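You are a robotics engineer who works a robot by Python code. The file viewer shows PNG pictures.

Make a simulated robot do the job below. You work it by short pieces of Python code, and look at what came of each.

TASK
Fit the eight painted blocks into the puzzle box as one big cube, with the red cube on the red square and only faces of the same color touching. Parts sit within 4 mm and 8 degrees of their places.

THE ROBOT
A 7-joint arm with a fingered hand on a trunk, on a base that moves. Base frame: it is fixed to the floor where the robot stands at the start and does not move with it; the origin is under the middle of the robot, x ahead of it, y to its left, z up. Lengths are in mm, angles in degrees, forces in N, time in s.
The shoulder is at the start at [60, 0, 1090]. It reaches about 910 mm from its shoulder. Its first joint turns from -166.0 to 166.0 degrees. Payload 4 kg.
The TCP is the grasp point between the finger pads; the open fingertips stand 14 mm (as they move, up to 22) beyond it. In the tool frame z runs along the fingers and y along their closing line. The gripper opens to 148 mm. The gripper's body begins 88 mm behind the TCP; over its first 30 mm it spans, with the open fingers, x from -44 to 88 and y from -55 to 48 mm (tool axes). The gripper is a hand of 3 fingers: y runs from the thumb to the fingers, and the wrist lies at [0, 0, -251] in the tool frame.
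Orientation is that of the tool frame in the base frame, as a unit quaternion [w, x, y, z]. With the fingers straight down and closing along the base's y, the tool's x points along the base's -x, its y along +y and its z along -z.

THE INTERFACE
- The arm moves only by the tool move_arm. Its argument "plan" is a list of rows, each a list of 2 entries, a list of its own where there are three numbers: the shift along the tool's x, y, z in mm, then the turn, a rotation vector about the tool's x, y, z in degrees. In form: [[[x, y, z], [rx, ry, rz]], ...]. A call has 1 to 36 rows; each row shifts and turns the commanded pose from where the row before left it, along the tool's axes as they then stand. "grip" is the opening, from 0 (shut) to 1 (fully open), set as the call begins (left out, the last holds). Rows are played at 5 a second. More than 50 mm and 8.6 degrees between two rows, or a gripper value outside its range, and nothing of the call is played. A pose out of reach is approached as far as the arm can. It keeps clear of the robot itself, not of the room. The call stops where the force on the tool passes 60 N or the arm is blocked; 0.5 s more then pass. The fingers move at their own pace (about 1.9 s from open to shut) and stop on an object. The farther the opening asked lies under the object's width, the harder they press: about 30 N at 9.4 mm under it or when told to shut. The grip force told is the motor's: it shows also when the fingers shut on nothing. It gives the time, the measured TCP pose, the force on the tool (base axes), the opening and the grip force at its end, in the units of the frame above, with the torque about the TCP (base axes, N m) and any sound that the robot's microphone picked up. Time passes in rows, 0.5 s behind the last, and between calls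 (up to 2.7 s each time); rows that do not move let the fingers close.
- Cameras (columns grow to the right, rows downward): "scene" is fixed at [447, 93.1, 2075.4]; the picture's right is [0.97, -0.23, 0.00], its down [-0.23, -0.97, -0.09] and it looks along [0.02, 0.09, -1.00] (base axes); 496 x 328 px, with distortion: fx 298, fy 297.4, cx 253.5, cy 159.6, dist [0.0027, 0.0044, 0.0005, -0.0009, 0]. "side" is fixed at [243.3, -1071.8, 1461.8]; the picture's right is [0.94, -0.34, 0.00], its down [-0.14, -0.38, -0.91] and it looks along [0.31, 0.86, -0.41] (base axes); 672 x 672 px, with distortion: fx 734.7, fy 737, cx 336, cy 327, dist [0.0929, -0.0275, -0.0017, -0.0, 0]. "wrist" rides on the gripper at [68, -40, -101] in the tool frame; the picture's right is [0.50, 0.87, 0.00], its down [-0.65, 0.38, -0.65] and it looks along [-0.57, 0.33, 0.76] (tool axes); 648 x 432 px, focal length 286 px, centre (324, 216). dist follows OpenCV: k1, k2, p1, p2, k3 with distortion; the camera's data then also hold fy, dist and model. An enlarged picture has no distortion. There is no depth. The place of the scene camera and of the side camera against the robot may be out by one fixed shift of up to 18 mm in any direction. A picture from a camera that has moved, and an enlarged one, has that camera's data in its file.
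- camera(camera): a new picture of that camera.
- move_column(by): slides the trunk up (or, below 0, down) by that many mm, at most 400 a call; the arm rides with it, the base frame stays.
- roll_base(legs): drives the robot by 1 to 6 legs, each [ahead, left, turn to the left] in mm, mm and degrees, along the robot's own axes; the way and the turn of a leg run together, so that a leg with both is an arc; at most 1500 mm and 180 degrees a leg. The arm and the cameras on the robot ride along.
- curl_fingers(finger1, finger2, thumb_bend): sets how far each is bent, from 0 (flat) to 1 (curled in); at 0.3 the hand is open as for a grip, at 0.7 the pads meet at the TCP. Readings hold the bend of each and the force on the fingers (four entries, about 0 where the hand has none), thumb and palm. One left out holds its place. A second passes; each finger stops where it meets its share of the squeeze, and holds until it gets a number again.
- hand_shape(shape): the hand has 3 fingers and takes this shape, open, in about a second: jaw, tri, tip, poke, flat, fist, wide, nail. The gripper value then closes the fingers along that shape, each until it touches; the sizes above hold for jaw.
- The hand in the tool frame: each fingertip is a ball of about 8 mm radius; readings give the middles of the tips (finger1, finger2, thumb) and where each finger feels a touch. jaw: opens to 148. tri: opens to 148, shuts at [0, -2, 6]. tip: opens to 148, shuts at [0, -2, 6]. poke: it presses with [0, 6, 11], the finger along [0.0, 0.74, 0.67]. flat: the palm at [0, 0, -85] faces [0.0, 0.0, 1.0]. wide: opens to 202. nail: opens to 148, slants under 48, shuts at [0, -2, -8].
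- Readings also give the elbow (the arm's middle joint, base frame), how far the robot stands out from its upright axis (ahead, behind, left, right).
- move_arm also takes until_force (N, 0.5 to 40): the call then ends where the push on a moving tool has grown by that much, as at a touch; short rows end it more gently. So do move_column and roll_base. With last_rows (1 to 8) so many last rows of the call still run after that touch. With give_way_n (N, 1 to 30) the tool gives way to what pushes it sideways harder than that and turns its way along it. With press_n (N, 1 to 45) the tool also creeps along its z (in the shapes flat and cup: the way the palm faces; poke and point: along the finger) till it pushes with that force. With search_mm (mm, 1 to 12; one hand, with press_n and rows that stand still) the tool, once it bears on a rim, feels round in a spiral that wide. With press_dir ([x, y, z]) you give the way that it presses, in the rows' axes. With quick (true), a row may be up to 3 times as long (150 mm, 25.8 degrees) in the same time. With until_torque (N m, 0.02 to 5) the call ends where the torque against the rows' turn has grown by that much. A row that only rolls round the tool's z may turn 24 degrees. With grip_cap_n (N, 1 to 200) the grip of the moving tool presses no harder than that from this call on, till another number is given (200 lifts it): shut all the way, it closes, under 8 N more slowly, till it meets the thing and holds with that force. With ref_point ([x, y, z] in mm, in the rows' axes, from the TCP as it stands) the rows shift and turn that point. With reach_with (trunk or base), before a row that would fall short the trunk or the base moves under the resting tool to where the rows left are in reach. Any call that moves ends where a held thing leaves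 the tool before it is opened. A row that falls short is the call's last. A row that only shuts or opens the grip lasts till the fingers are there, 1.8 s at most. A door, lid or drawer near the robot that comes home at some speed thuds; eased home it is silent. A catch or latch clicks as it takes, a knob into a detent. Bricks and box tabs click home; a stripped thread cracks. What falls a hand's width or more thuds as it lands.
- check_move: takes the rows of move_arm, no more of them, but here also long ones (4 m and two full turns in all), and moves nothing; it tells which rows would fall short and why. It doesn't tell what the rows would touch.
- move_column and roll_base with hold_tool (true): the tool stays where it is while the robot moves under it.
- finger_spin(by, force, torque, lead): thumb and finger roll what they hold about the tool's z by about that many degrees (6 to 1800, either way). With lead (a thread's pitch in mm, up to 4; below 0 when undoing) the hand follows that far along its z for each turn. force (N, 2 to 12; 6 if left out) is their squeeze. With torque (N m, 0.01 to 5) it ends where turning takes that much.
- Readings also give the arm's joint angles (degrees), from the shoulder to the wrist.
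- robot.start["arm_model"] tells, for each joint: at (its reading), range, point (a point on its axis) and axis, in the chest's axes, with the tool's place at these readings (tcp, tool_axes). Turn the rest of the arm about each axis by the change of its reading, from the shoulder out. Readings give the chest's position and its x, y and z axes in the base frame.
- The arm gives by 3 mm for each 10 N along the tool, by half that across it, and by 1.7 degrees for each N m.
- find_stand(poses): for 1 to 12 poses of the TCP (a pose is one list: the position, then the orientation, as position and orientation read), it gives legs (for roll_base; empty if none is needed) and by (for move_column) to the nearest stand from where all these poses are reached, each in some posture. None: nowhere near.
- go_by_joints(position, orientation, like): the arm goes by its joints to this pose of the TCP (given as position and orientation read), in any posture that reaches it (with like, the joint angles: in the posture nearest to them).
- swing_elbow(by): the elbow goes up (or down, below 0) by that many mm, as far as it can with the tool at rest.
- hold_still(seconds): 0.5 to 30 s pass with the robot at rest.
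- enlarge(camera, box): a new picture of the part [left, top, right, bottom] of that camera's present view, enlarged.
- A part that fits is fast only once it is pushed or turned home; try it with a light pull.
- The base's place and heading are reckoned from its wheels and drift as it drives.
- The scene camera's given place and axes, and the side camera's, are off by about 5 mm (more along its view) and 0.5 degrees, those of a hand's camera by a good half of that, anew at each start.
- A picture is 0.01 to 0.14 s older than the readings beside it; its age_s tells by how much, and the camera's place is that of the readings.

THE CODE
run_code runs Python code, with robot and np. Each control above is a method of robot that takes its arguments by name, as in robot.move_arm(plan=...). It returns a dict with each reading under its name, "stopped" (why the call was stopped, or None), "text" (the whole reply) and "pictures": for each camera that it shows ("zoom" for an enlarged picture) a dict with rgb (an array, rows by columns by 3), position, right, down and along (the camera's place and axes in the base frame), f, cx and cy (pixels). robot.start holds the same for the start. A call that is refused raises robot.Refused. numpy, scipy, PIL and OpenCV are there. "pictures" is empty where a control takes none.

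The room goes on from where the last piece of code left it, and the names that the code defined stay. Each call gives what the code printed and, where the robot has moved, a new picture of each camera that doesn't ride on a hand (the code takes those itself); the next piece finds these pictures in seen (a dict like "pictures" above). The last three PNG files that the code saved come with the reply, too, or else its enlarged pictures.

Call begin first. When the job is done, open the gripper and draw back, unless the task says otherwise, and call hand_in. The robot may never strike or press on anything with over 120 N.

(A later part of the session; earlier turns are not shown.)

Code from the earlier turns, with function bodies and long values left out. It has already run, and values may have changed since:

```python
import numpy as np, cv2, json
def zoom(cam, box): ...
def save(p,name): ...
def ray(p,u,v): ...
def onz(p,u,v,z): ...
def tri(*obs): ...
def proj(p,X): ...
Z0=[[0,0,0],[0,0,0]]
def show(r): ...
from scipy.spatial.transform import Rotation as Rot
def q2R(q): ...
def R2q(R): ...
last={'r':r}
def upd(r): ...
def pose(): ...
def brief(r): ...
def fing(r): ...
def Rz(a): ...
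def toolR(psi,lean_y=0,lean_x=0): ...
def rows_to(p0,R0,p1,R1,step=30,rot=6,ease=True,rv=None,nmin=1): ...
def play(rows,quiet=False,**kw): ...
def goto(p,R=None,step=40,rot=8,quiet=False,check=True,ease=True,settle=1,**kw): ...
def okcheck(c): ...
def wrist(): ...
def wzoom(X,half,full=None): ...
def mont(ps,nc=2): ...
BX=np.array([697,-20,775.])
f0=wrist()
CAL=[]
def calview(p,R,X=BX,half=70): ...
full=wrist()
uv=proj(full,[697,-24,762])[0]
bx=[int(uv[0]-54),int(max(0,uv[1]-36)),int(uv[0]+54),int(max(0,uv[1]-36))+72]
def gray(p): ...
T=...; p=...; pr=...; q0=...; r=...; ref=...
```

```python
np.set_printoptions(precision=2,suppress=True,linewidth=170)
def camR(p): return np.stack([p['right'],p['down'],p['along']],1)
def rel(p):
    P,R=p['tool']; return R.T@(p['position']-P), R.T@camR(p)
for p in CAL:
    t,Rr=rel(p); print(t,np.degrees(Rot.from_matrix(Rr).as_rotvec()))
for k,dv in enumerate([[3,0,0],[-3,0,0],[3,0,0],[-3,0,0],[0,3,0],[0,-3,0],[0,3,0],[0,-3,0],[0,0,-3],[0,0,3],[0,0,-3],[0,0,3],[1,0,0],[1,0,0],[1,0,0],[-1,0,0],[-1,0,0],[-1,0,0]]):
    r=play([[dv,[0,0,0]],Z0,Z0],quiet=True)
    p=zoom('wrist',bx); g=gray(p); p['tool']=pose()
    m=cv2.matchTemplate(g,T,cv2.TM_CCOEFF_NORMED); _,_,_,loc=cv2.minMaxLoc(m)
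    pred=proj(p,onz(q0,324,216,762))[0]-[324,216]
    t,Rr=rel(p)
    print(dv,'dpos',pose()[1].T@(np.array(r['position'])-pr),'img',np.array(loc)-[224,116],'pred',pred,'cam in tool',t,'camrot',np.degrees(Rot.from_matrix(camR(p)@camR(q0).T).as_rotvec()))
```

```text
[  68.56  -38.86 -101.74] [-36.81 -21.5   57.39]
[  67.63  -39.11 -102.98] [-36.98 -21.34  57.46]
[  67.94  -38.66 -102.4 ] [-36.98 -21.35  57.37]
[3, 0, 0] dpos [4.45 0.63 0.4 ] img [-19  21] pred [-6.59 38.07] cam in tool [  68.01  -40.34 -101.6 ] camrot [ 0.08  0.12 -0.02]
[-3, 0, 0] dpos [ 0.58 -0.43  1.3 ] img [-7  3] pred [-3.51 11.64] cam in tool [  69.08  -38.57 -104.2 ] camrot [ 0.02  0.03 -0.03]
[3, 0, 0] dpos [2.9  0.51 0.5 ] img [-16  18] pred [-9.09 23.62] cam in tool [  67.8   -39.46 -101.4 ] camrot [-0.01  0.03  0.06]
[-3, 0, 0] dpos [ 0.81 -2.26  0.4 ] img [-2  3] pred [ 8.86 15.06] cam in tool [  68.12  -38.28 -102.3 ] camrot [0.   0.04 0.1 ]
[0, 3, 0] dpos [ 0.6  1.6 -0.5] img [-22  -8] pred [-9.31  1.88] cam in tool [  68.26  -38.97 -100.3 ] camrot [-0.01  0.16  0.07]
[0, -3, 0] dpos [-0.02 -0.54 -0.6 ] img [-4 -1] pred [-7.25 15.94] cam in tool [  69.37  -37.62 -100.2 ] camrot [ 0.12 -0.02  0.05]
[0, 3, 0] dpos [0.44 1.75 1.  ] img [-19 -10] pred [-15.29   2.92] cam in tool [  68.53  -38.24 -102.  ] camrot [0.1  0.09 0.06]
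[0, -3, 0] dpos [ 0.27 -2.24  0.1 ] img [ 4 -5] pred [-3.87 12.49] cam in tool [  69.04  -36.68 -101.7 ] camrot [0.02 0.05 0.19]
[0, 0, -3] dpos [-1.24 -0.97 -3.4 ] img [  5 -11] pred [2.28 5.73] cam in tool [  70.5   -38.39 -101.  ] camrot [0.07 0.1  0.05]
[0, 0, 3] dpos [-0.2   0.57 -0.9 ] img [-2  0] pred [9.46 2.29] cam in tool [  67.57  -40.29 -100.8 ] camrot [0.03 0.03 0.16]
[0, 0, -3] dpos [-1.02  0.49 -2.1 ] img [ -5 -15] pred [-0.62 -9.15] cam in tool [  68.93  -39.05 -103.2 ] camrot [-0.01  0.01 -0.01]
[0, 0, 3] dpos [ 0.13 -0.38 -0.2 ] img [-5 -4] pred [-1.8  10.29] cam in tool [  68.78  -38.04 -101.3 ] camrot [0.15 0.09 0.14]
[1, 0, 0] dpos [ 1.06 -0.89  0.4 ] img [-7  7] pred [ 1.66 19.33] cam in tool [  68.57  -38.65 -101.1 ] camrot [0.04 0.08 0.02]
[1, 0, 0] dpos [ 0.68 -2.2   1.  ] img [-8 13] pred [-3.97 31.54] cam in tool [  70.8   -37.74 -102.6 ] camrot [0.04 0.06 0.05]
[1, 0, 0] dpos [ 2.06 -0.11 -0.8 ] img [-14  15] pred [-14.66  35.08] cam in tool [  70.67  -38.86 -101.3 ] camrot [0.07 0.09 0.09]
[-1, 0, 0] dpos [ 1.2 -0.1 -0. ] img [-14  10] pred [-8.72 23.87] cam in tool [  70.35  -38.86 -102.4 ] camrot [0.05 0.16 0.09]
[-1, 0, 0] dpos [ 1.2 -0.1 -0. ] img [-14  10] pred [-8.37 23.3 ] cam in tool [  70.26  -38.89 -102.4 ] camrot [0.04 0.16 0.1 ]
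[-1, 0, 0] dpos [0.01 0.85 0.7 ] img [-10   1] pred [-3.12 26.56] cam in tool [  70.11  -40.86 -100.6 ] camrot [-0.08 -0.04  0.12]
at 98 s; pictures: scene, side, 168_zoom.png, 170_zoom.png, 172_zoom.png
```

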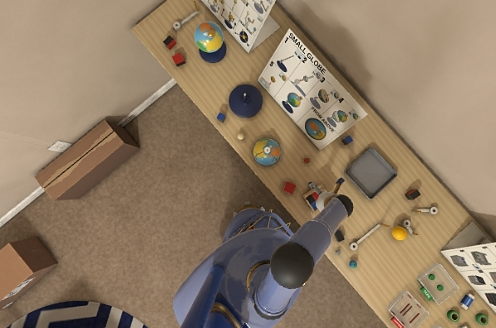

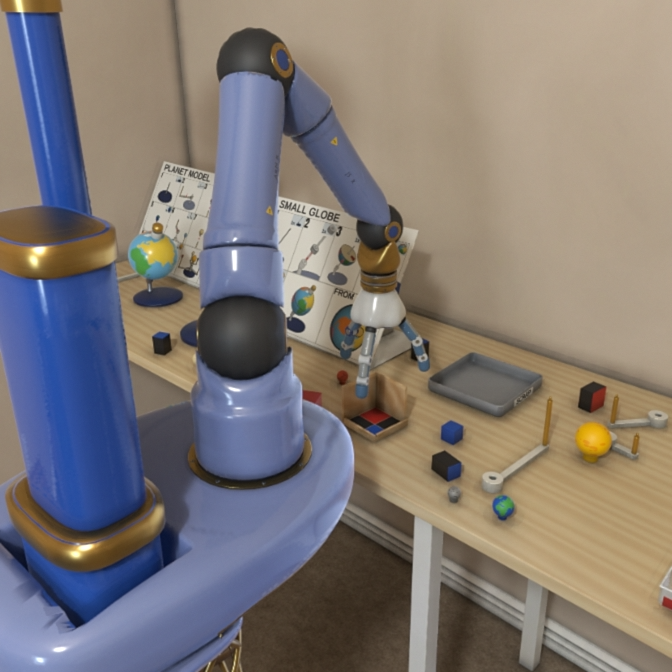

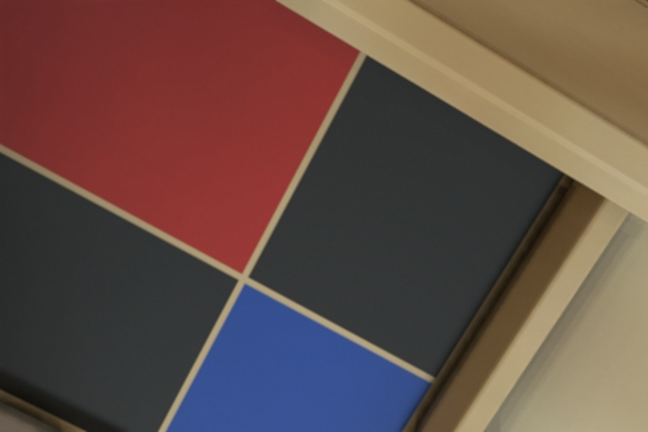

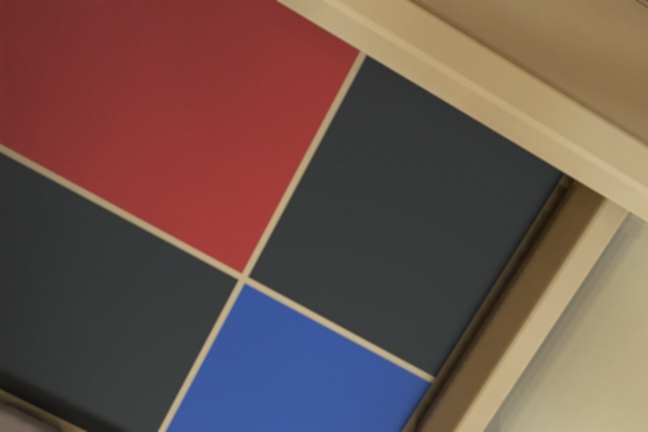

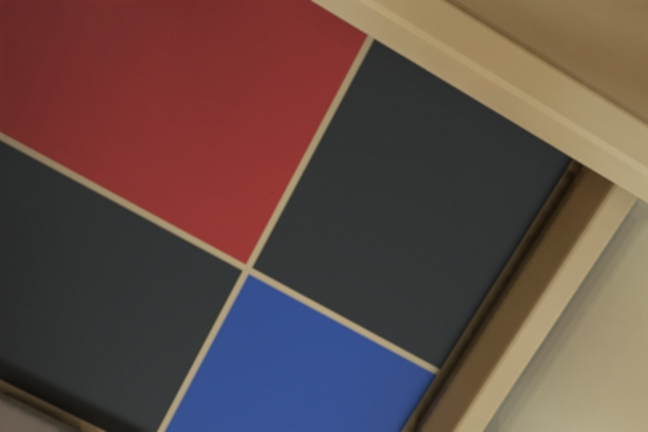

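```python
CMD={'p':pose()[0].copy(),'R':pose()[1].copy(),'n':1}
CT=np.array([68.7,-39.2,-101.4]); CR=Rot.from_rotvec(np.radians([-36.9,-21.4,57.4])).as_matrix()   # nominal camera in tool
def reseed():
    CMD['p'],CMD['R']=pose(); CMD['n']=1
def play(rows,quiet=False,learn=True,**kw):
    r=None
    for i in range(0,len(rows),36):
        part=rows[i:i+36]
        r=upd(robot.move_arm(plan=part,**kw))
        if r['stopped']:
            print('STOPPED',r['stopped']); reseed(); break
        mv=0
        for s,t in part:
            CMD['p']=CMD['p']+CMD['R']@np.array(s,float); CMD['R']=CMD['R']@Rot.from_rotvec(np.radians(t)).as_matrix(); mv+=np.abs(s).sum()+np.abs(t).sum()
        P,R=pose(); e=P-CMD['p']; er=Rot.from_matrix(R@CMD['R'].T).as_rotvec()
        last['e']=(e,np.degrees(er))
        if np.linalg.norm(e)>5 or np.degrees(np.linalg.norm(er))>1.5: print('!! large deviation',e,np.degrees(er))
        if learn and mv>1 and np.linalg.norm(e)<5 and i+36>=len(rows):
            CMD['n']+=1; g=max(1/CMD['n'],0.08)
            CMD['p']=CMD['p']+g*e; CMD['R']=Rot.from_rotvec(g*er).as_matrix()@CMD['R']
    if not quiet: brief(r); print('   dev',*last.get('e',()))
    return r
def goto(p,R=None,step=40,rot=8,quiet=False,check=True,ease=True,settle=2,**kw):
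    p0,R0=CMD['p'],CMD['R']
    if R is None: R=R0
    rows=rows_to(p0,R0,p,R,step,rot,ease)
    if check and np.linalg.norm(np.array(p)-p0)+3*np.degrees(Rot.from_matrix(R0.T@R).magnitude())>40:
        c=robot.check_move(plan=rows_to(p0,R0,p,R,60,15,False))
        last['check']=c
        if not okcheck(c): raise RuntimeError('check: '+c['text'])
    return play(rows+[Z0]*settle,quiet=quiet,**kw)
def tag(p):
    P,R=pose()
    Rc=camR(p)@CR.T; Pc=p['position']-Rc@CT
    Rm=Rot.from_matrix([CMD['R'],R,Rc]).mean(weights=[0.3,0.3,0.4]).as_matrix()
    p['tool']=(0.5*CMD['p']+0.25*P+0.25*Pc,Rm); p['cmd']=(CMD['p'].copy(),CMD['R'].copy()); p['raw']=(P,R,Pc,Rc)
    p['tips']=np.array(last['r']['fingertips'])
    if 'EXT' in globals(): setcam(p)
    return p
def setcam(p,ext=None,tool=None):
    t,Rc=ext if ext is not None else EXT
    P,R=tool if tool is not None else p['tool']
    M=R@Rc; p['position']=P+R@t; p['right'],p['down'],p['along']=M[:,0],M[:,1],M[:,2]; return p
def wrist(): return tag(robot.camera(camera='wrist')['pictures']['wrist'])
def wzoom(X,half,full=None):
    if full is None: full=wrist()
    uv=proj(full,X)[0]; dist=(np.array(X)-full['position'])@full['along']
    h=max(36,half*full['f']/dist); h=min(h,215); w=h*1.5
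    cu=np.clip(uv[0],w,648-w); cv=np.clip(uv[1],h,432-h)
    return tag(zoom('wrist',[int(round(cu-w)),int(round(cv-h)),int(round(cu+w)),int(round(cv+h))]))
for k in range(4):
    play([[[0,0,-3 if k%2==0 else 3],[0,0,0]],Z0,Z0],quiet=True); print(*last['e'])
CAL=[]
XC=np.array([699,-20,762.])
def calview(p,R):
    goto(p,R,quiet=True); print(p,*last['e'],last['r']['joint angles'])
    CAL.append(wzoom(XC,55))
calview([690,-20,880],toolR(-70))
calview([690,-40,885],toolR(-70,20))
calview([700,-30,885],toolR(-110,0,-15))
calview([690,-30,880],toolR(-30,10,-20))
calview([680,-30,880],toolR(10))
calview([680,-40,900],toolR(50,-10,15))
calview([680,-40,880],toolR(90))
calview([690,-60,885],toolR(120,-15,25))
calview([690,-80,865],toolR(150))
calview([700,-30,890],toolR(160,10,-15))
calview([690,-30,960],toolR(120,-10,10))
calview([660,-70,870],toolR(110))
save(mont(CAL,3),'a.png')
```

```text
[-0.4   1.19  0.8 ] [0. 0. 0.]
[-0.1  0.1  0.6] [0. 0. 0.]
[-0.47  0.86  0.2 ] [0. 0. 0.]
[0.35 0.25 0.25] [0. 0. 0.]
[690, -20, 880] [-0.9  0.2 -1.1] [-0.11 -0.02 -0.3 ] [-48.0, 27.8, -39.7, 126.0, 30.4, 35.9, 83.3]
[690, -40, 885] [ 0.6 -1.1 -0.7] [ 0.03 -0.17  0.2 ] [-20.8, 22.9, -26.7, 132.0, 52.8, 38.9, 47.2]
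[700, -30, 885] [-0.9  0.2 -0.2] [0.22 0.15 0.05] [-71.0, 33.0, -58.2, 131.6, 33.1, 26.6, 126.4]
[690, -30, 880] [ 1.8 -0.1  0.6] [ 0.48  0.13 -0.  ] [23.3, 20.2, 24.0, 138.8, 46.5, 16.0, 12.9]
[680, -30, 880] [ 0.7  0.9 -1. ] [ 0.25 -0.06 -0.18] [-11.4, 20.8, 2.2, 128.7, -1.0, 30.3, 31.2]
[680, -40, 900] [0.5 0.1 0.3] [ 0.03 -0.04 -0.06] [-29.8, 13.3, -7.1, 139.4, -38.7, 21.6, 36.7]
[680, -40, 880] [ 0.4  1.5 -0.4] [-0.11 -0.    0.23] [4.9, 21.2, 19.3, 130.0, -13.4, 30.7, -38.7]
Traceback (most recent call last):
  File "code17", line 66, in <module>
    calview([690,-60,885],toolR(120,-15,25))
    ~~~~~~~^^^^^^^^^^^^^^^^^^^^^^^^^^^^^^^^^
  File "code17", line 57, in calview
    goto(p,R,quiet=True); print(p,*last['e'],last['r']['joint angles'])
    ~~~~^^^^^^^^^^^^^^^^
  File "code17", line 31, in goto
    if not okcheck(c): raise RuntimeError('check: '+c['text'])
                       ^^^^^^^^^^^^^^^^^^^^^^^^^^^^^^^^^^^^^^^
RuntimeError: check: would fall short: row 3 (row 3: joint 4 at its end (1 is at the shoulder); short by 7.0 mm and 12.0 degrees; the last pose is in reach with the trunk moved by -100.0 mm; with reach_with the robot looks for a place from which the rows are in reach)
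fingertips at the last pose, as now bent (base frame): [[612.0, -49.0, 861.0], [732.0, 2.0, 920.0], [731.0, -126.0, 859.0]]
at 116 s; pictures: scene, side, 196_zoom.png, 200_zoom.png, 204_zoom.png
```

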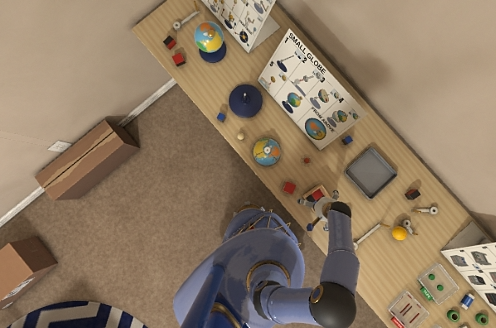

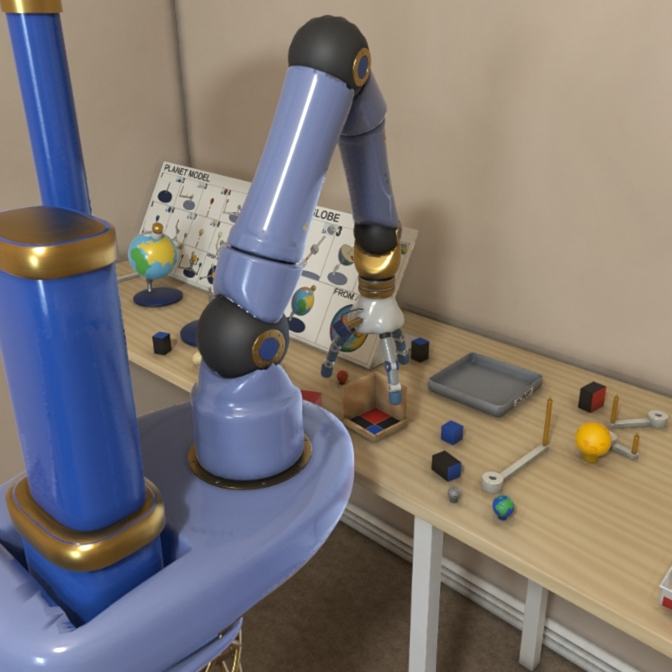

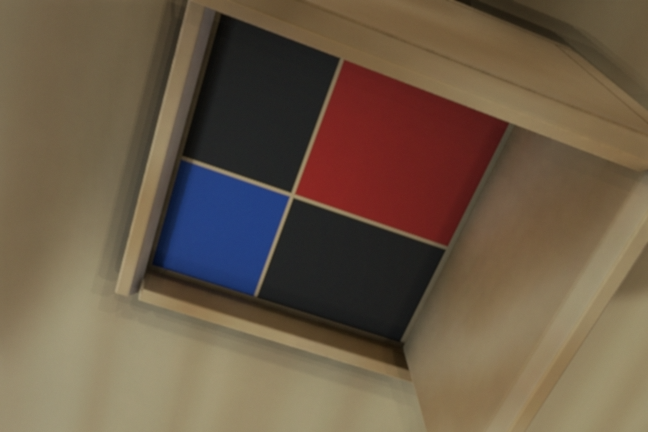

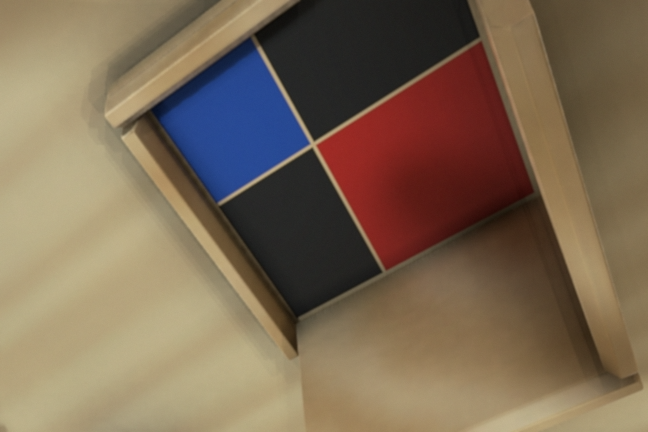

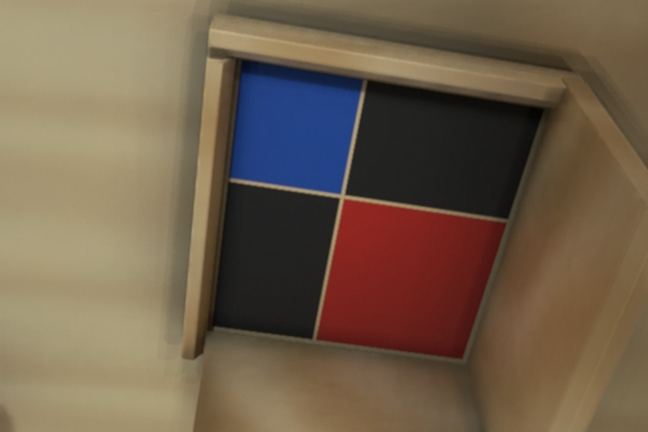

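```python
for p,R in [([690,-80,875],toolR(150)),([700,-30,890],toolR(160,0,-20)),([690,-30,960],toolR(120,-5,5)),([670,-70,875],toolR(110)),([680,-50,890],toolR(100,15,-10))]:
    try: calview(p,R)
    except RuntimeError as e: print(e)
from scipy import ndimage as ndi
from scipy.optimize import least_squares
def find_cross(p):
    im=p['rgb'].astype(float); R_,G_,B_=im[...,0],im[...,1],im[...,2]
    red=(R_>1.9*G_)&(R_>1.9*B_)&(R_>70); blue=(B_>1.6*R_)&(B_>1.4*G_)&(B_>70)
    def big(m):
        l,n=ndi.label(ndi.binary_opening(m,iterations=2)); s=ndi.sum(m,l,range(1,n+1)); return l==(np.argmax(s)+1)
    d=ndi.distance_transform_edt(~big(red))**2+ndi.distance_transform_edt(~big(blue))**2
    v,u=np.unravel_index(np.argmin(d),d.shape); return np.array([u,v],float)
for p in CAL:
    c=find_cross(p); p['cross0']=c; print(c,onz(p,*c,762))
save(mont(CAL,3),'a.png')
```

```text
[690, -80, 875] [ 0.5 -0.2 -1.4] [0.24 0.27 0.  ] [24.3, 22.5, 33.1, 133.1, -24.3, 30.1, -95.0]
[700, -30, 890] [1.5 0.4 0.3] [-0.1   0.   -0.26] [7.8, 36.0, 31.7, 109.4, -28.8, 62.3, -92.6]
[690, -30, 960] [0.  0.6 1. ] [-0.09 -0.29  0.17] [23.4, 9.3, 35.1, 128.6, -2.0, 38.0, -80.7]
[670, -70, 875] [ 1.7 -0.7  1.7] [ 0.04 -0.23 -0.08] [13.5, 19.3, 24.7, 135.4, -17.2, 28.0, -58.0]
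[680, -50, 890] [-0.5  1.5  0.7] [ 0.11 -0.1  -0.2 ] [0.2, 28.9, 19.5, 116.8, -19.1, 54.4, -39.6]
[292. 251.] [686.77 -21.36 762.  ]
[288. 249.] [686.75 -21.   762.  ]
[319. 258.] [688.37 -20.12 762.  ]
[281. 221.] [687.96 -20.63 762.  ]
[291. 195.] [688.99 -21.45 762.  ]
[312. 144.] [693.67 -22.68 762.  ]
[342. 196.] [692.32 -18.72 762.  ]
[354. 229.] [691.32 -16.06 762.  ]
[358. 222.] [690.3  -19.15 762.  ]
[354. 202.] [690.94 -19.2  762.  ]
[352. 208.] [692.06 -17.35 762.  ]
[341. 198.] [692.33 -19.92 762.  ]
at 126 s; pictures: scene, side, a.png
```

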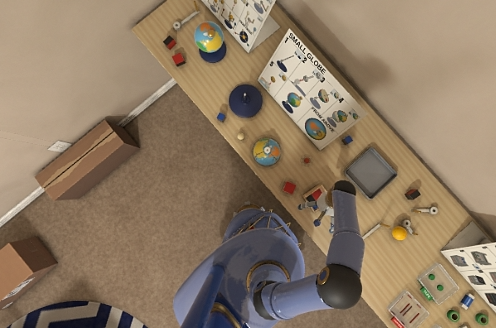

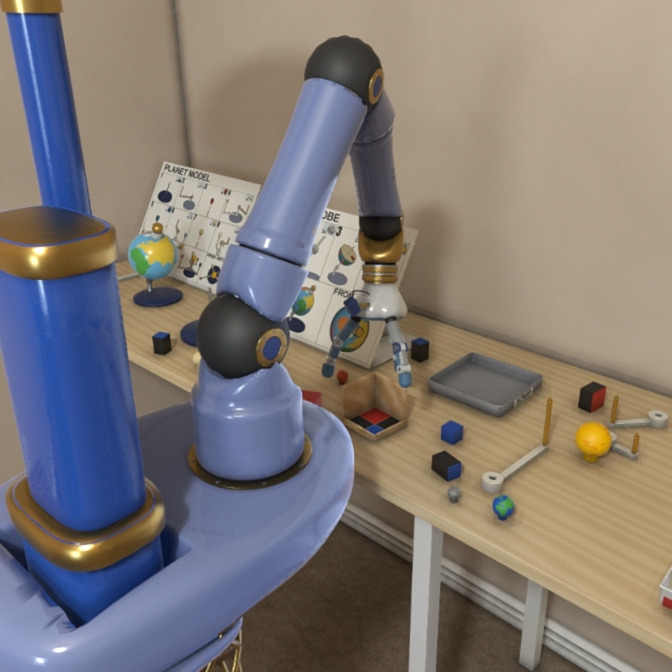

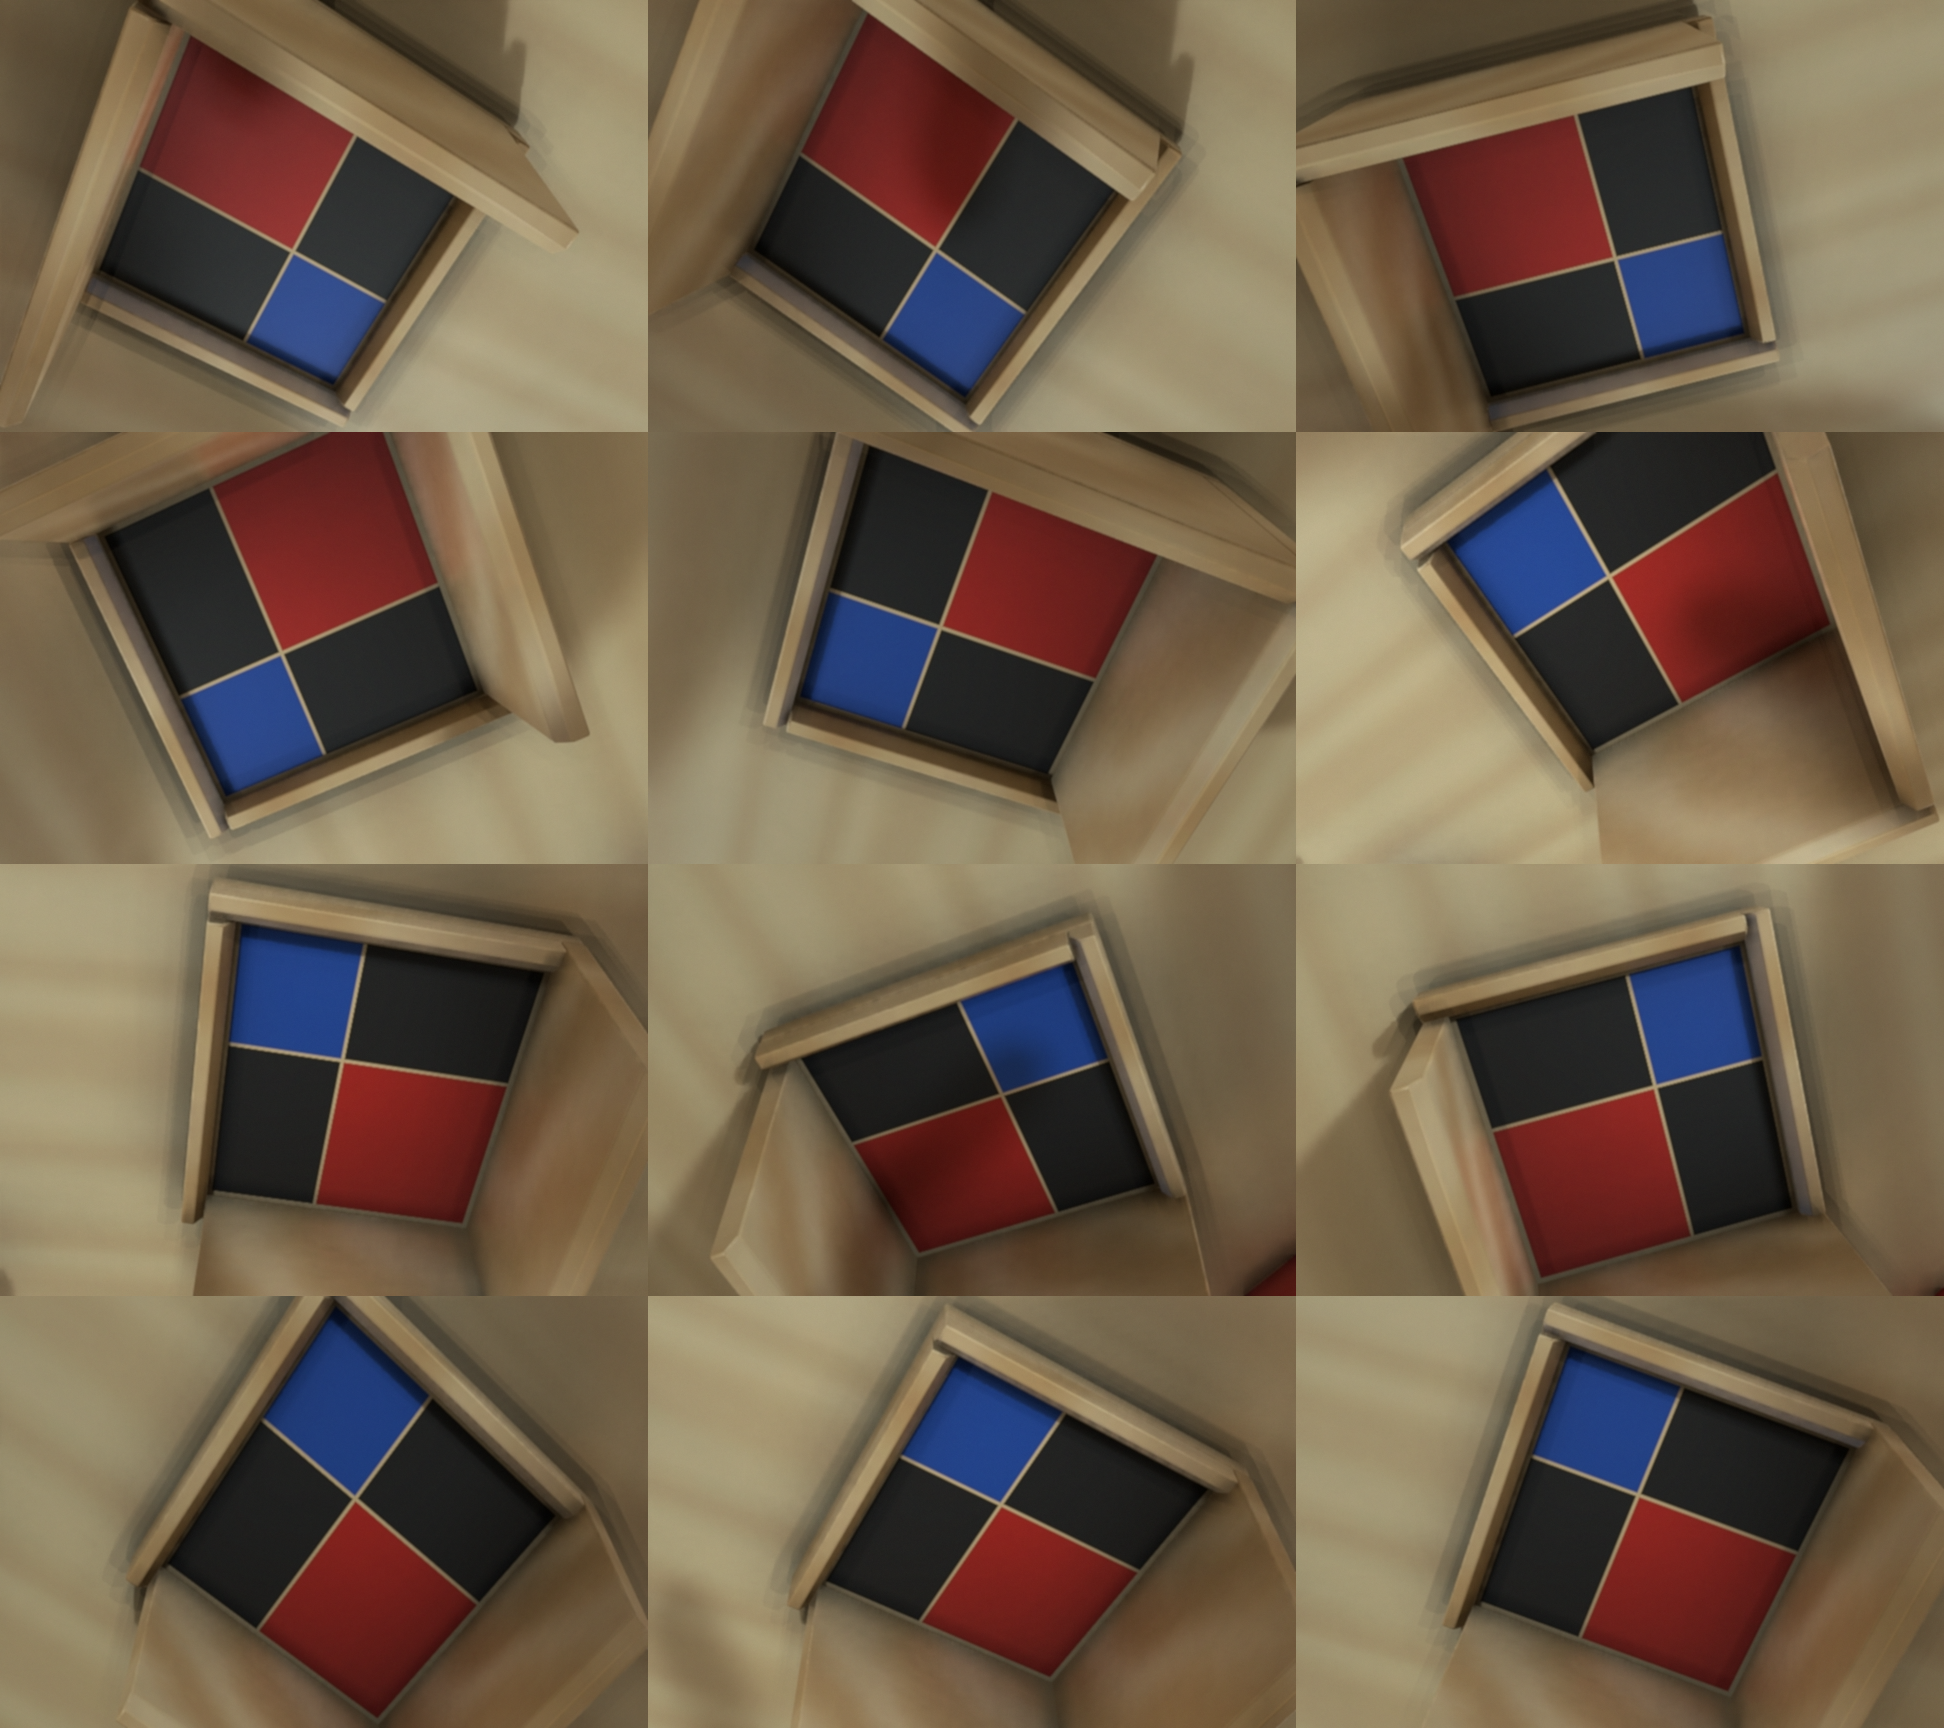

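```python
def samp(im,uv):
    uv=np.asarray(uv,np.float32)-0.5
    return cv2.remap(im,np.ascontiguousarray(uv[...,0]),np.ascontiguousarray(uv[...,1]),cv2.INTER_LINEAR,borderMode=cv2.BORDER_REPLICATE)
def profile(p,X,D,rng,ds=0.5):
    """X: points Nx3, D: edge direction Nx3 -> uv, normals, offsets, colours"""
    uv=proj(p,X); t=proj(p,X+D*0.5)-uv; t/=np.linalg.norm(t,axis=1)[:,None]+1e-9; n=np.stack([-t[:,1],t[:,0]],1)
    s=np.arange(-rng,rng+1e-6,ds); im=p['rgb'].astype(np.float32)
    c=sum(samp(im,uv[:,None,:]+n[:,None,:]*s[None,:,None]+t[:,None,:]*k) for k in (-2,-1,0,1,2))/5
    H,W=im.shape[:2]; ok=(uv[:,0]>4)&(uv[:,0]<W-4)&(uv[:,1]>4)&(uv[:,1]<H-4)
    return uv,n,s,c,ok
def subpk(y,s):
    i=np.clip(np.argmax(y,1),1,y.shape[1]-2); k=np.arange(len(y)); a,b,c=y[k,i-1],y[k,i],y[k,i+1]
    d=np.clip(0.5*(a-c)/np.minimum(a-2*b+c,-1e-6),-1,1); return s[i]+d*(s[1]-s[0]),b
def ridge(p,X,D,rng):
    uv,n,s,c,ok=profile(p,X,D,rng); g=c[...,1]
    y=-ndi.gaussian_filter1d(g,4,axis=1,order=2,mode='nearest')
    o,b=subpk(y,s); return uv+n*o[:,None],n,ok&(b>0.25)&(abs(o)<rng-1)
def stepedge(p,X,D,rng,thr=2.0,prior=None):
    uv,n,s,c,ok=profile(p,X,D,rng)
    y=np.linalg.norm(ndi.gaussian_filter1d(c,2,axis=1,order=1,mode='nearest'),axis=2)*2
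    if prior: y=y*np.exp(-0.5*(s/prior)**2)
    o,b=subpk(y,s); return uv+n*o[:,None],n,ok&(b>thr)&(abs(o)<rng-0.7)
def boxT(b):  # b=(x,y,z,yaw) of the cross
    return np.array(b[:3]),Rz(b[3])
ss=np.r_[np.linspace(-20,-3,10),np.linspace(3,18,9)]
LU=np.stack([ss,0*ss,0*ss],1); LV=np.stack([0*ss,ss,0*ss],1)
obs=[]
for i,p in enumerate(CAL):
    o=onz(p,*(p['cross0']+0.5),762); Rb=Rz(200)
    for L,d in ((LU,[1,0,0]),(LV,[0,1,0])):
        uv,n,ok=ridge(p,o+L@Rb.T,np.tile(Rb@d,(len(L),1)),9)
        obs.append((i,L[ok],np.array(d,float),uv[ok],None))
    # painted outer edge of the red square
    for k,d in ((0,[0,1,0]),(1,[1,0,0])):
        cam=Rb.T@(p['position']-o)
        if cam[k]<-30: continue
        s=np.linspace(-30,-5,8); L=np.zeros((8,3)); L[:,k]=-41.5; L[:,1-k]=s
        uv,n,ok=stepedge(p,o+L@Rb.T,np.tile(Rb@d,(8,1)),10)
        obs.append((i,L[ok],np.array(d,float),uv[ok],k))
def linres(p,X,D,uv):
    a=proj(p,X); t=proj(p,X+D*0.5)-a; t/=np.linalg.norm(t,axis=1)[:,None]
    e=uv-a; return e[:,0]*-t[:,1]+e[:,1]*t[:,0]
def unpack(x):
    ext=(CT+x[0:3],Rot.from_rotvec(np.radians(x[3:6])).as_matrix()@CR); return ext,x[6:10],x[10],x[11:].reshape(-1,6)
def res(x):
    ext,b,A,dl=unpack(x); o,Rb=boxT(b); out=[]; ps=[]
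    for p,d in zip(CAL,dl):
        P,R=p['tool']; ps.append(setcam(dict(p),ext,(P+d[:3],Rot.from_rotvec(np.radians(d[3:])).as_matrix()@R)))
    for i,L,d,uv,k in obs:
        L=L.copy()
        if k is not None: L[:,k]=-A
        out.append(linres(ps[i],o+L@Rb.T,Rb@d,uv)/0.5)
    out+= [(dl[:,:3]/0.5).ravel(),(dl[:,3:]/0.12).ravel(),x[:3]/3,x[3:6]/0.4]
    return np.concatenate(out)
x0=np.r_[np.zeros(6),690,-20,762,200,41.5,np.zeros(6*len(CAL))]
S=least_squares(res,x0,loss='soft_l1')
ext,b,A,dl=unpack(S.x); cov=np.sqrt(np.diag(np.linalg.inv(S.jac.T@S.jac)))
print('ext',S.x[:6],'+-',cov[:6]); print('box',b,cov[6:10],'A',A,cov[10]); print(dl); print('rms',np.sqrt(np.mean(S.fun**2)))
EXT=ext
```

```text
ext [ 1.19  0.65 -0.59 -0.02 -0.02  0.08] +- [0.72 0.61 1.02 0.09 0.09 0.25]
box [688.92 -20.03 768.25 201.12] [0.2  0.24 1.09 0.25] A 41.87802226849677 0.27177426189052734
[[-0.56 -0.33  0.18 -0.03  0.04 -0.04]
 [ 0.15  0.07 -0.25 -0.   -0.03  0.03]
 [-0.04  0.63 -0.03  0.04  0.   -0.06]
 [ 0.09  0.09 -0.02  0.01 -0.01  0.1 ]
 [ 0.52 -0.18  0.27 -0.01 -0.04 -0.03]
 [-0.13  0.23 -0.1   0.03  0.03  0.01]
 [-0.27  0.1  -0.04  0.02  0.02 -0.02]
 [-0.24  0.07 -0.06 -0.02  0.03 -0.02]
 [ 0.16 -0.44 -0.28 -0.04 -0.02  0.04]
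 [ 0.34 -0.08  0.03 -0.01 -0.08  0.04]
 [ 0.07 -0.24  0.12 -0.   -0.02 -0.  ]
 [-0.11  0.16  0.17  0.04 -0.01 -0.03]]
rms 0.1544747993013204
at 126 s; pictures: none, as the robot has not moved
```

```python
for p,d in zip(CAL,dl):
    P,R=p['tool']; setcam(p,EXT,(P+d[:3],Rot.from_rotvec(np.radians(d[3:])).as_matrix()@R))
BOX=np.array(b)
o,Rb=boxT(BOX)
def section(k,arange,zrange,res=0.05,views=None):
    A_,Z_=np.meshgrid(np.arange(*arange,res),np.arange(*zrange,res)[::-1])
    acc=np.zeros(A_.shape)
    for p in (views or CAL):
        im=p['rgb'].astype(np.float32); col=0
        for s in np.linspace(-30,18,25):
            L=np.zeros(A_.shape+(3,)); L[...,k]=A_; L[...,1-k]=s; L[...,2]=Z_
            uv=proj(p,o+L.reshape(-1,3)@Rb.T).reshape(A_.shape+(2,))
            col=col+samp(im,uv)/25
        g=np.sqrt((ndi.gaussian_filter(col,(2,2,0),order=(1,0,0))**2+ndi.gaussian_filter(col,(2,2,0),order=(0,1,0))**2).sum(2))
        acc+=np.minimum(g,1.2)**1.5
    im=(255*np.clip(acc/np.percentile(acc,99.9),0,1)).astype(np.uint8); im=cv2.cvtColor(im,cv2.COLOR_GRAY2RGB)
    for a in range(int(np.ceil(arange[0]/2))*2,int(arange[1]),2):
        x=int((a-arange[0])/res); cv2.line(im,(x,0),(x,8),(255,255,0),1); cv2.putText(im,str(a),(x-10,22),0,0.4,(255,255,0),1)
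    for z in range(int(np.ceil(zrange[0]/2))*2,int(zrange[1]),2):
        y=int((zrange[1]-z)/res); cv2.line(im,(0,y),(8,y),(255,255,0),1); cv2.putText(im,str(z),(10,y+4),0,0.4,(255,255,0),1)
    return im
save(mont([section(0,(20,44),(-10,14)),section(1,(20,44),(-10,14)),section(0,(-56,-32),(56,80)),section(1,(-56,-32),(56,80))]),'a.png')
```

```text
at 126 s; pictures: a.png
```

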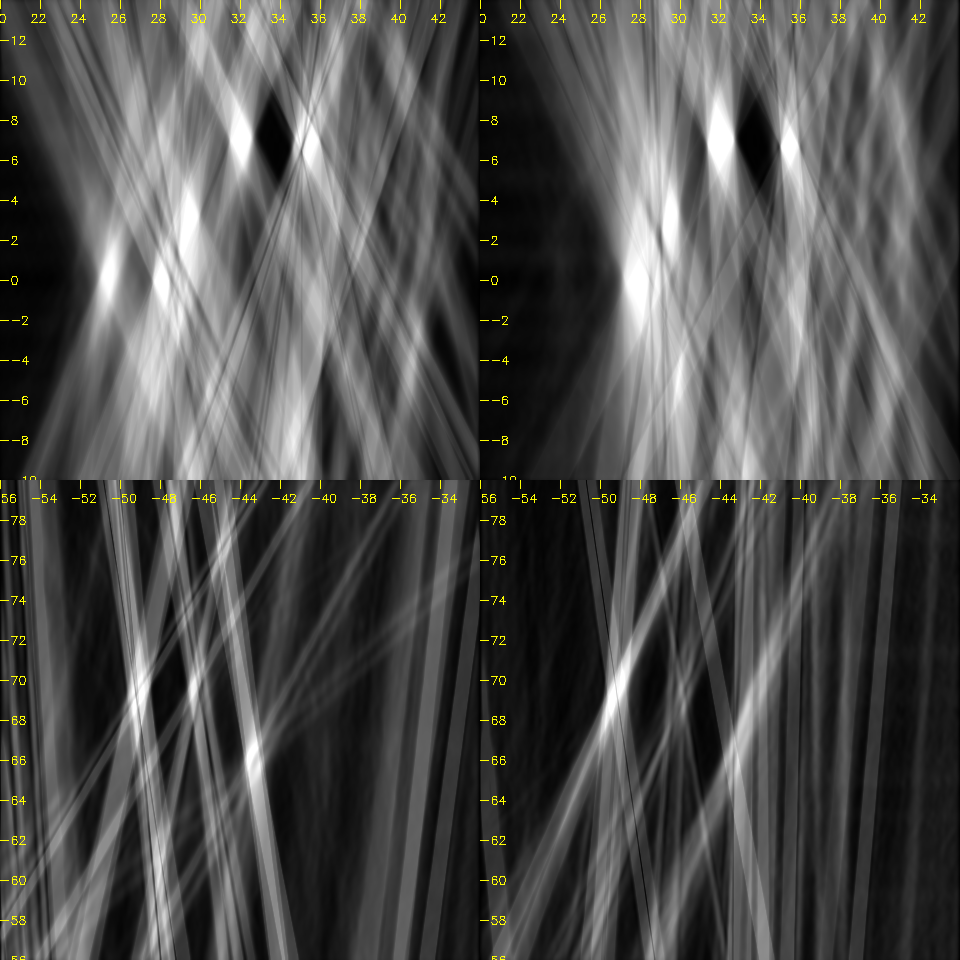

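```python
A_=42.4;B_=28.3; ZT=760.5
RT=np.array([11.3,35,51,67.5,82,112]); 
J2T=np.array([(41,-40),(56.5,-45),(63,-48),(66.5,-49.5),(67,-50),(74,-56)]); J3T=np.array([(25.5,-9.6),(47.7,-11),(60,-14),(70,-16),(79,-16),(97,-30)]); TZ=np.array([6,6,6,6,6,-13.])
FD=[np.array([0.866,0.5]),np.array([-0.866,0.5]),np.array([0,-1.])]
def chain(k,r):
    if r=='curl': pts=[(38,-88),(66,-49),(40,-25),(17.5,-30)]
    elif r=='poke': pts=[(38,-88),(32,-40),(10,-9),(-5.5,5.5)]
    else:
        f=lambda T:np.interp(r,RT,T)
        pts=[(38,-88),(f(J2T[:,0]),f(J2T[:,1])),(f(J3T[:,0]),f(J3T[:,1])),(r,f(TZ))]
    return np.array([[*(FD[k]*a),z] for a,z in pts])
def spheres(rs,body=True):
    S=[]
    for k,r in enumerate(rs):
        c=chain(k,r)
        for j,(n,rad) in enumerate(((8,11),(8,10.5),(6,10))):
            for s in np.linspace(0,1,n+1)[(0 if j==0 else 1):]:
                S.append([*(c[j]*(1-s)+c[j+1]*s),rad,k*10+(3 if (j==2 and s>0.6) else j)])
    if body:
        for a in range(0,360,30): S.append([32*np.cos(np.radians(a)),32*np.sin(np.radians(a)),-105,20,40])
        S+=[[78,-45,-112,24,41],[0,0,-150,42,42],[0,0,-200,42,42],[0,0,-250,48,42]]
    return np.array(S)
def cur_rs(tips=None):
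    t=np.array(last['r']['fingertips'] if tips is None else tips)
    if t[0,2]<-22 and abs(t[0,0])<30: return ['curl','curl','poke']
    return [float(np.hypot(*a[:2])) for a in t]
def sdbox(X,ob):
    c,R,h=ob; q=np.abs((X-c)@R)-h
    return np.linalg.norm(np.maximum(q,0),axis=-1)+np.minimum(q.max(-1),0)
def box_obs(b=None):
    o,Rb=boxT(BOX if b is None else b); out={}
    for n,(lo,hi) in dict(wallR=((-49.2,-49.2,-7.5),(-43.3,29.5,70)),wallL=((-49.2,-49.2,-7.5),(29.5,-43.3,70)),rimU=((29.5,-49.2,-7.5),(35.5,35.5,7)),rimV=((-49.2,29.5,-7.5),(35.5,35.5,7)),floor=((-49.2,-49.2,-7.5),(35.5,35.5,0))).items():
        lo=np.array(lo);hi=np.array(hi); out[n]=(o+Rb@((lo+hi)/2),Rb,(hi-lo)/2)
    return out
def clear(P,R,rs,obs,skip=None):
    S=spheres(rs); X=P+S[:,:3]@R.T; out={}
    for n,ob in obs.items():
        d=sdbox(X,ob)-S[:,3]
        if skip and n in skip: d=np.where(np.isin(S[:,4],skip[n]),99,d)
        i=np.argmin(d); out[n]=(round(float(d[i]),1),int(S[i,4]))
    out['table']=(round(float((X[:,2]-S[:,3]).min()-ZT),1),-1)
    return out
def occluded(p,X,obs=(),hand=True):
    o=p['position']; d=X-o; L=np.linalg.norm(d,axis=1); d=d/L[:,None]; occ=np.zeros(len(X),bool)
    for c,R,h in obs:
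        oo=(o-c)@R; dd=d@R; dd=np.where(abs(dd)<1e-9,1e-9,dd)
        t1=(-h-0.4-oo)/dd;t2=(h+0.4-oo)/dd; tn=np.minimum(t1,t2).max(1);tf=np.maximum(t1,t2).min(1)
        occ|=(tn<tf)&(tn<L-2.5)&(tf>0)
    if hand and 'tool' in p:
        S=spheres(cur_rs(p['tips']),False); C=p['tool'][0]+S[:,:3]@p['tool'][1].T
        t=np.clip(d@(C-o).T,0,L[:,None]); dist=np.linalg.norm(o+d[:,None,:]*t[...,None]-C[None],axis=2)
        occ|=(dist<S[:,3]+1.5).any(1)
    return occ
EDG=[(k,s1,s2) for k in range(3) for s1 in(-1,1) for s2 in (-1,1)]
def edgepts(p,c,R,h,n=12):
    cam=(p['position']-c)@R; U=[];D=[];sil=[]
    for k,s1,s2 in EDG:
        i,j=(k+1)%3,(k+2)%3; v1=cam[i]*s1>h[i]+1; v2=cam[j]*s2>h[j]+1
        if not(v1 or v2): continue
        for s in np.linspace(-0.85,0.85,n):
            u=np.zeros(3);u[k]=s;u[i]=s1;u[j]=s2;U.append(u);D.append(np.eye(3)[k]); sil.append(v1!=v2)
    return np.array(U),np.array(D),np.array(sil)
def draw_box(im,p,c,R,h,col=(0,255,0)):
    cam=(p['position']-c)@R
    for k,s1,s2 in EDG:
        i,j=(k+1)%3,(k+2)%3
        if not(cam[i]*s1>h[i] or cam[j]*s2>h[j]): continue
        u=np.zeros((2,3));u[:,k]=[-1,1];u[:,i]=s1;u[:,j]=s2
        a,b=proj(p,c+(u*h)@R.T)-0.5
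        cv2.line(im,tuple(int(x*16) for x in a),tuple(int(x*16) for x in b),col,1,cv2.LINE_AA,4)
    return im
RND=0.25
def fitblock(ps,c,R,h,free='xyw',obs=(),rngs=(4,2.5,1.5,1.0),verbose=True,thr=2.0):
    """free: x y z translation, w yaw, t tilts, d dims"""
    c=np.array(c,float);h=np.array(h,float);R=np.array(R)
    idx=[i for i,k in enumerate('xyzttwddd') if k in free]
    for rg in rngs:
        M=[]
        for p in ps:
            U,D,sil=edgepts(p,c,R,h); X=c+(U*h)@R.T; ppm=p['f']/((c-p['position'])@p['along'])
            uv,n,ok=stepedge(p,X,D@R.T,max(3,rg*ppm),thr=thr,prior=max(3,rg*ppm)); ok&=~occluded(p,X,obs)
            M.append((p,U[ok],D[ok],uv[ok],ppm))
        def mk(x):
            y=np.zeros(9);y[idx]=x
            cc=c+y[:3]
            if 'd' in free and 'z' not in free: cc=cc+[0,0,y[8]]
            return cc,Rot.from_rotvec(np.radians(y[3:6])).as_matrix()@R,h+y[6:]
        def f(x):
            cc,RR,hh=mk(x)
            return np.concatenate([linres(p,cc+(U*(hh-RND))@RR.T,D@RR.T,uv)/ppm for p,U,D,uv,ppm in M if len(U)]+[x*0.01])
        S=least_squares(f,np.zeros(len(idx)),loss='cauchy',f_scale=max(0.15,rg*0.15)); c,R,h=mk(S.x)
    e=S.fun[:-len(idx)]
    ims=[]
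    for p,U,D,uv,ppm in M:
        im=draw_box(p['rgb'].copy(),p,c,R,h)
        for a in uv: cv2.circle(im,(int(a[0]),int(a[1])),1,(255,255,0),-1)
        ims.append(im)
    last['ims']=ims
    if verbose: print('fit c',c,'yaw %.1f'%yawof(R),'tilt %.1f'%np.degrees(np.arccos(np.abs(R[2]).max())),'dims',2*h,'n',len(e),'inl %.2f'%np.mean(abs(e)<0.4),'med %.2f'%np.median(abs(e)))
    return c,R,h
def yawof(R): return np.degrees(np.arctan2(R[1,0],R[0,0]))
redc=np.array([588,61,ZT+21])
V=[]
goto([610,40,900],toolR(100),quiet=True); V.append(wzoom(redc,50))
goto([590,60,880],toolR(40),quiet=True); V.append(wzoom(redc,50))
goto([590,60,880],toolR(-30),quiet=True); V.append(wzoom(redc,50))
RED=fitblock(V,redc,Rz(-35),[A_/2]*3,'xyw',rngs=(8,5,3))
RED=fitblock(V,*RED,'xyzwd')
f=wrist(); im=f['rgb'].copy()
for s in spheres(cur_rs(),False):
    X=f['tool'][0]+f['tool'][1]@s[:3]; uv=proj(f,X)[0]; dd=(X-f['position'])@f['along']
    if s[4]%10>0: cv2.circle(im,(int(uv[0]),int(uv[1])),int(s[3]*f['f']/dd),(255,255,0),1)
save(mont(last['ims']+[im]),'a.png')
```

```text
fit c [589.11  60.79 781.5 ] yaw -35.9 tilt 0.0 dims [42.4 42.4 42.4] n 276 inl 0.42 med 0.48
fit c [589.14  60.89 781.99] yaw -36.0 tilt 0.0 dims [42.04 41.98 39.67] n 276 inl 0.94 med 0.09
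at 134 s; pictures: scene, side, a.png
```

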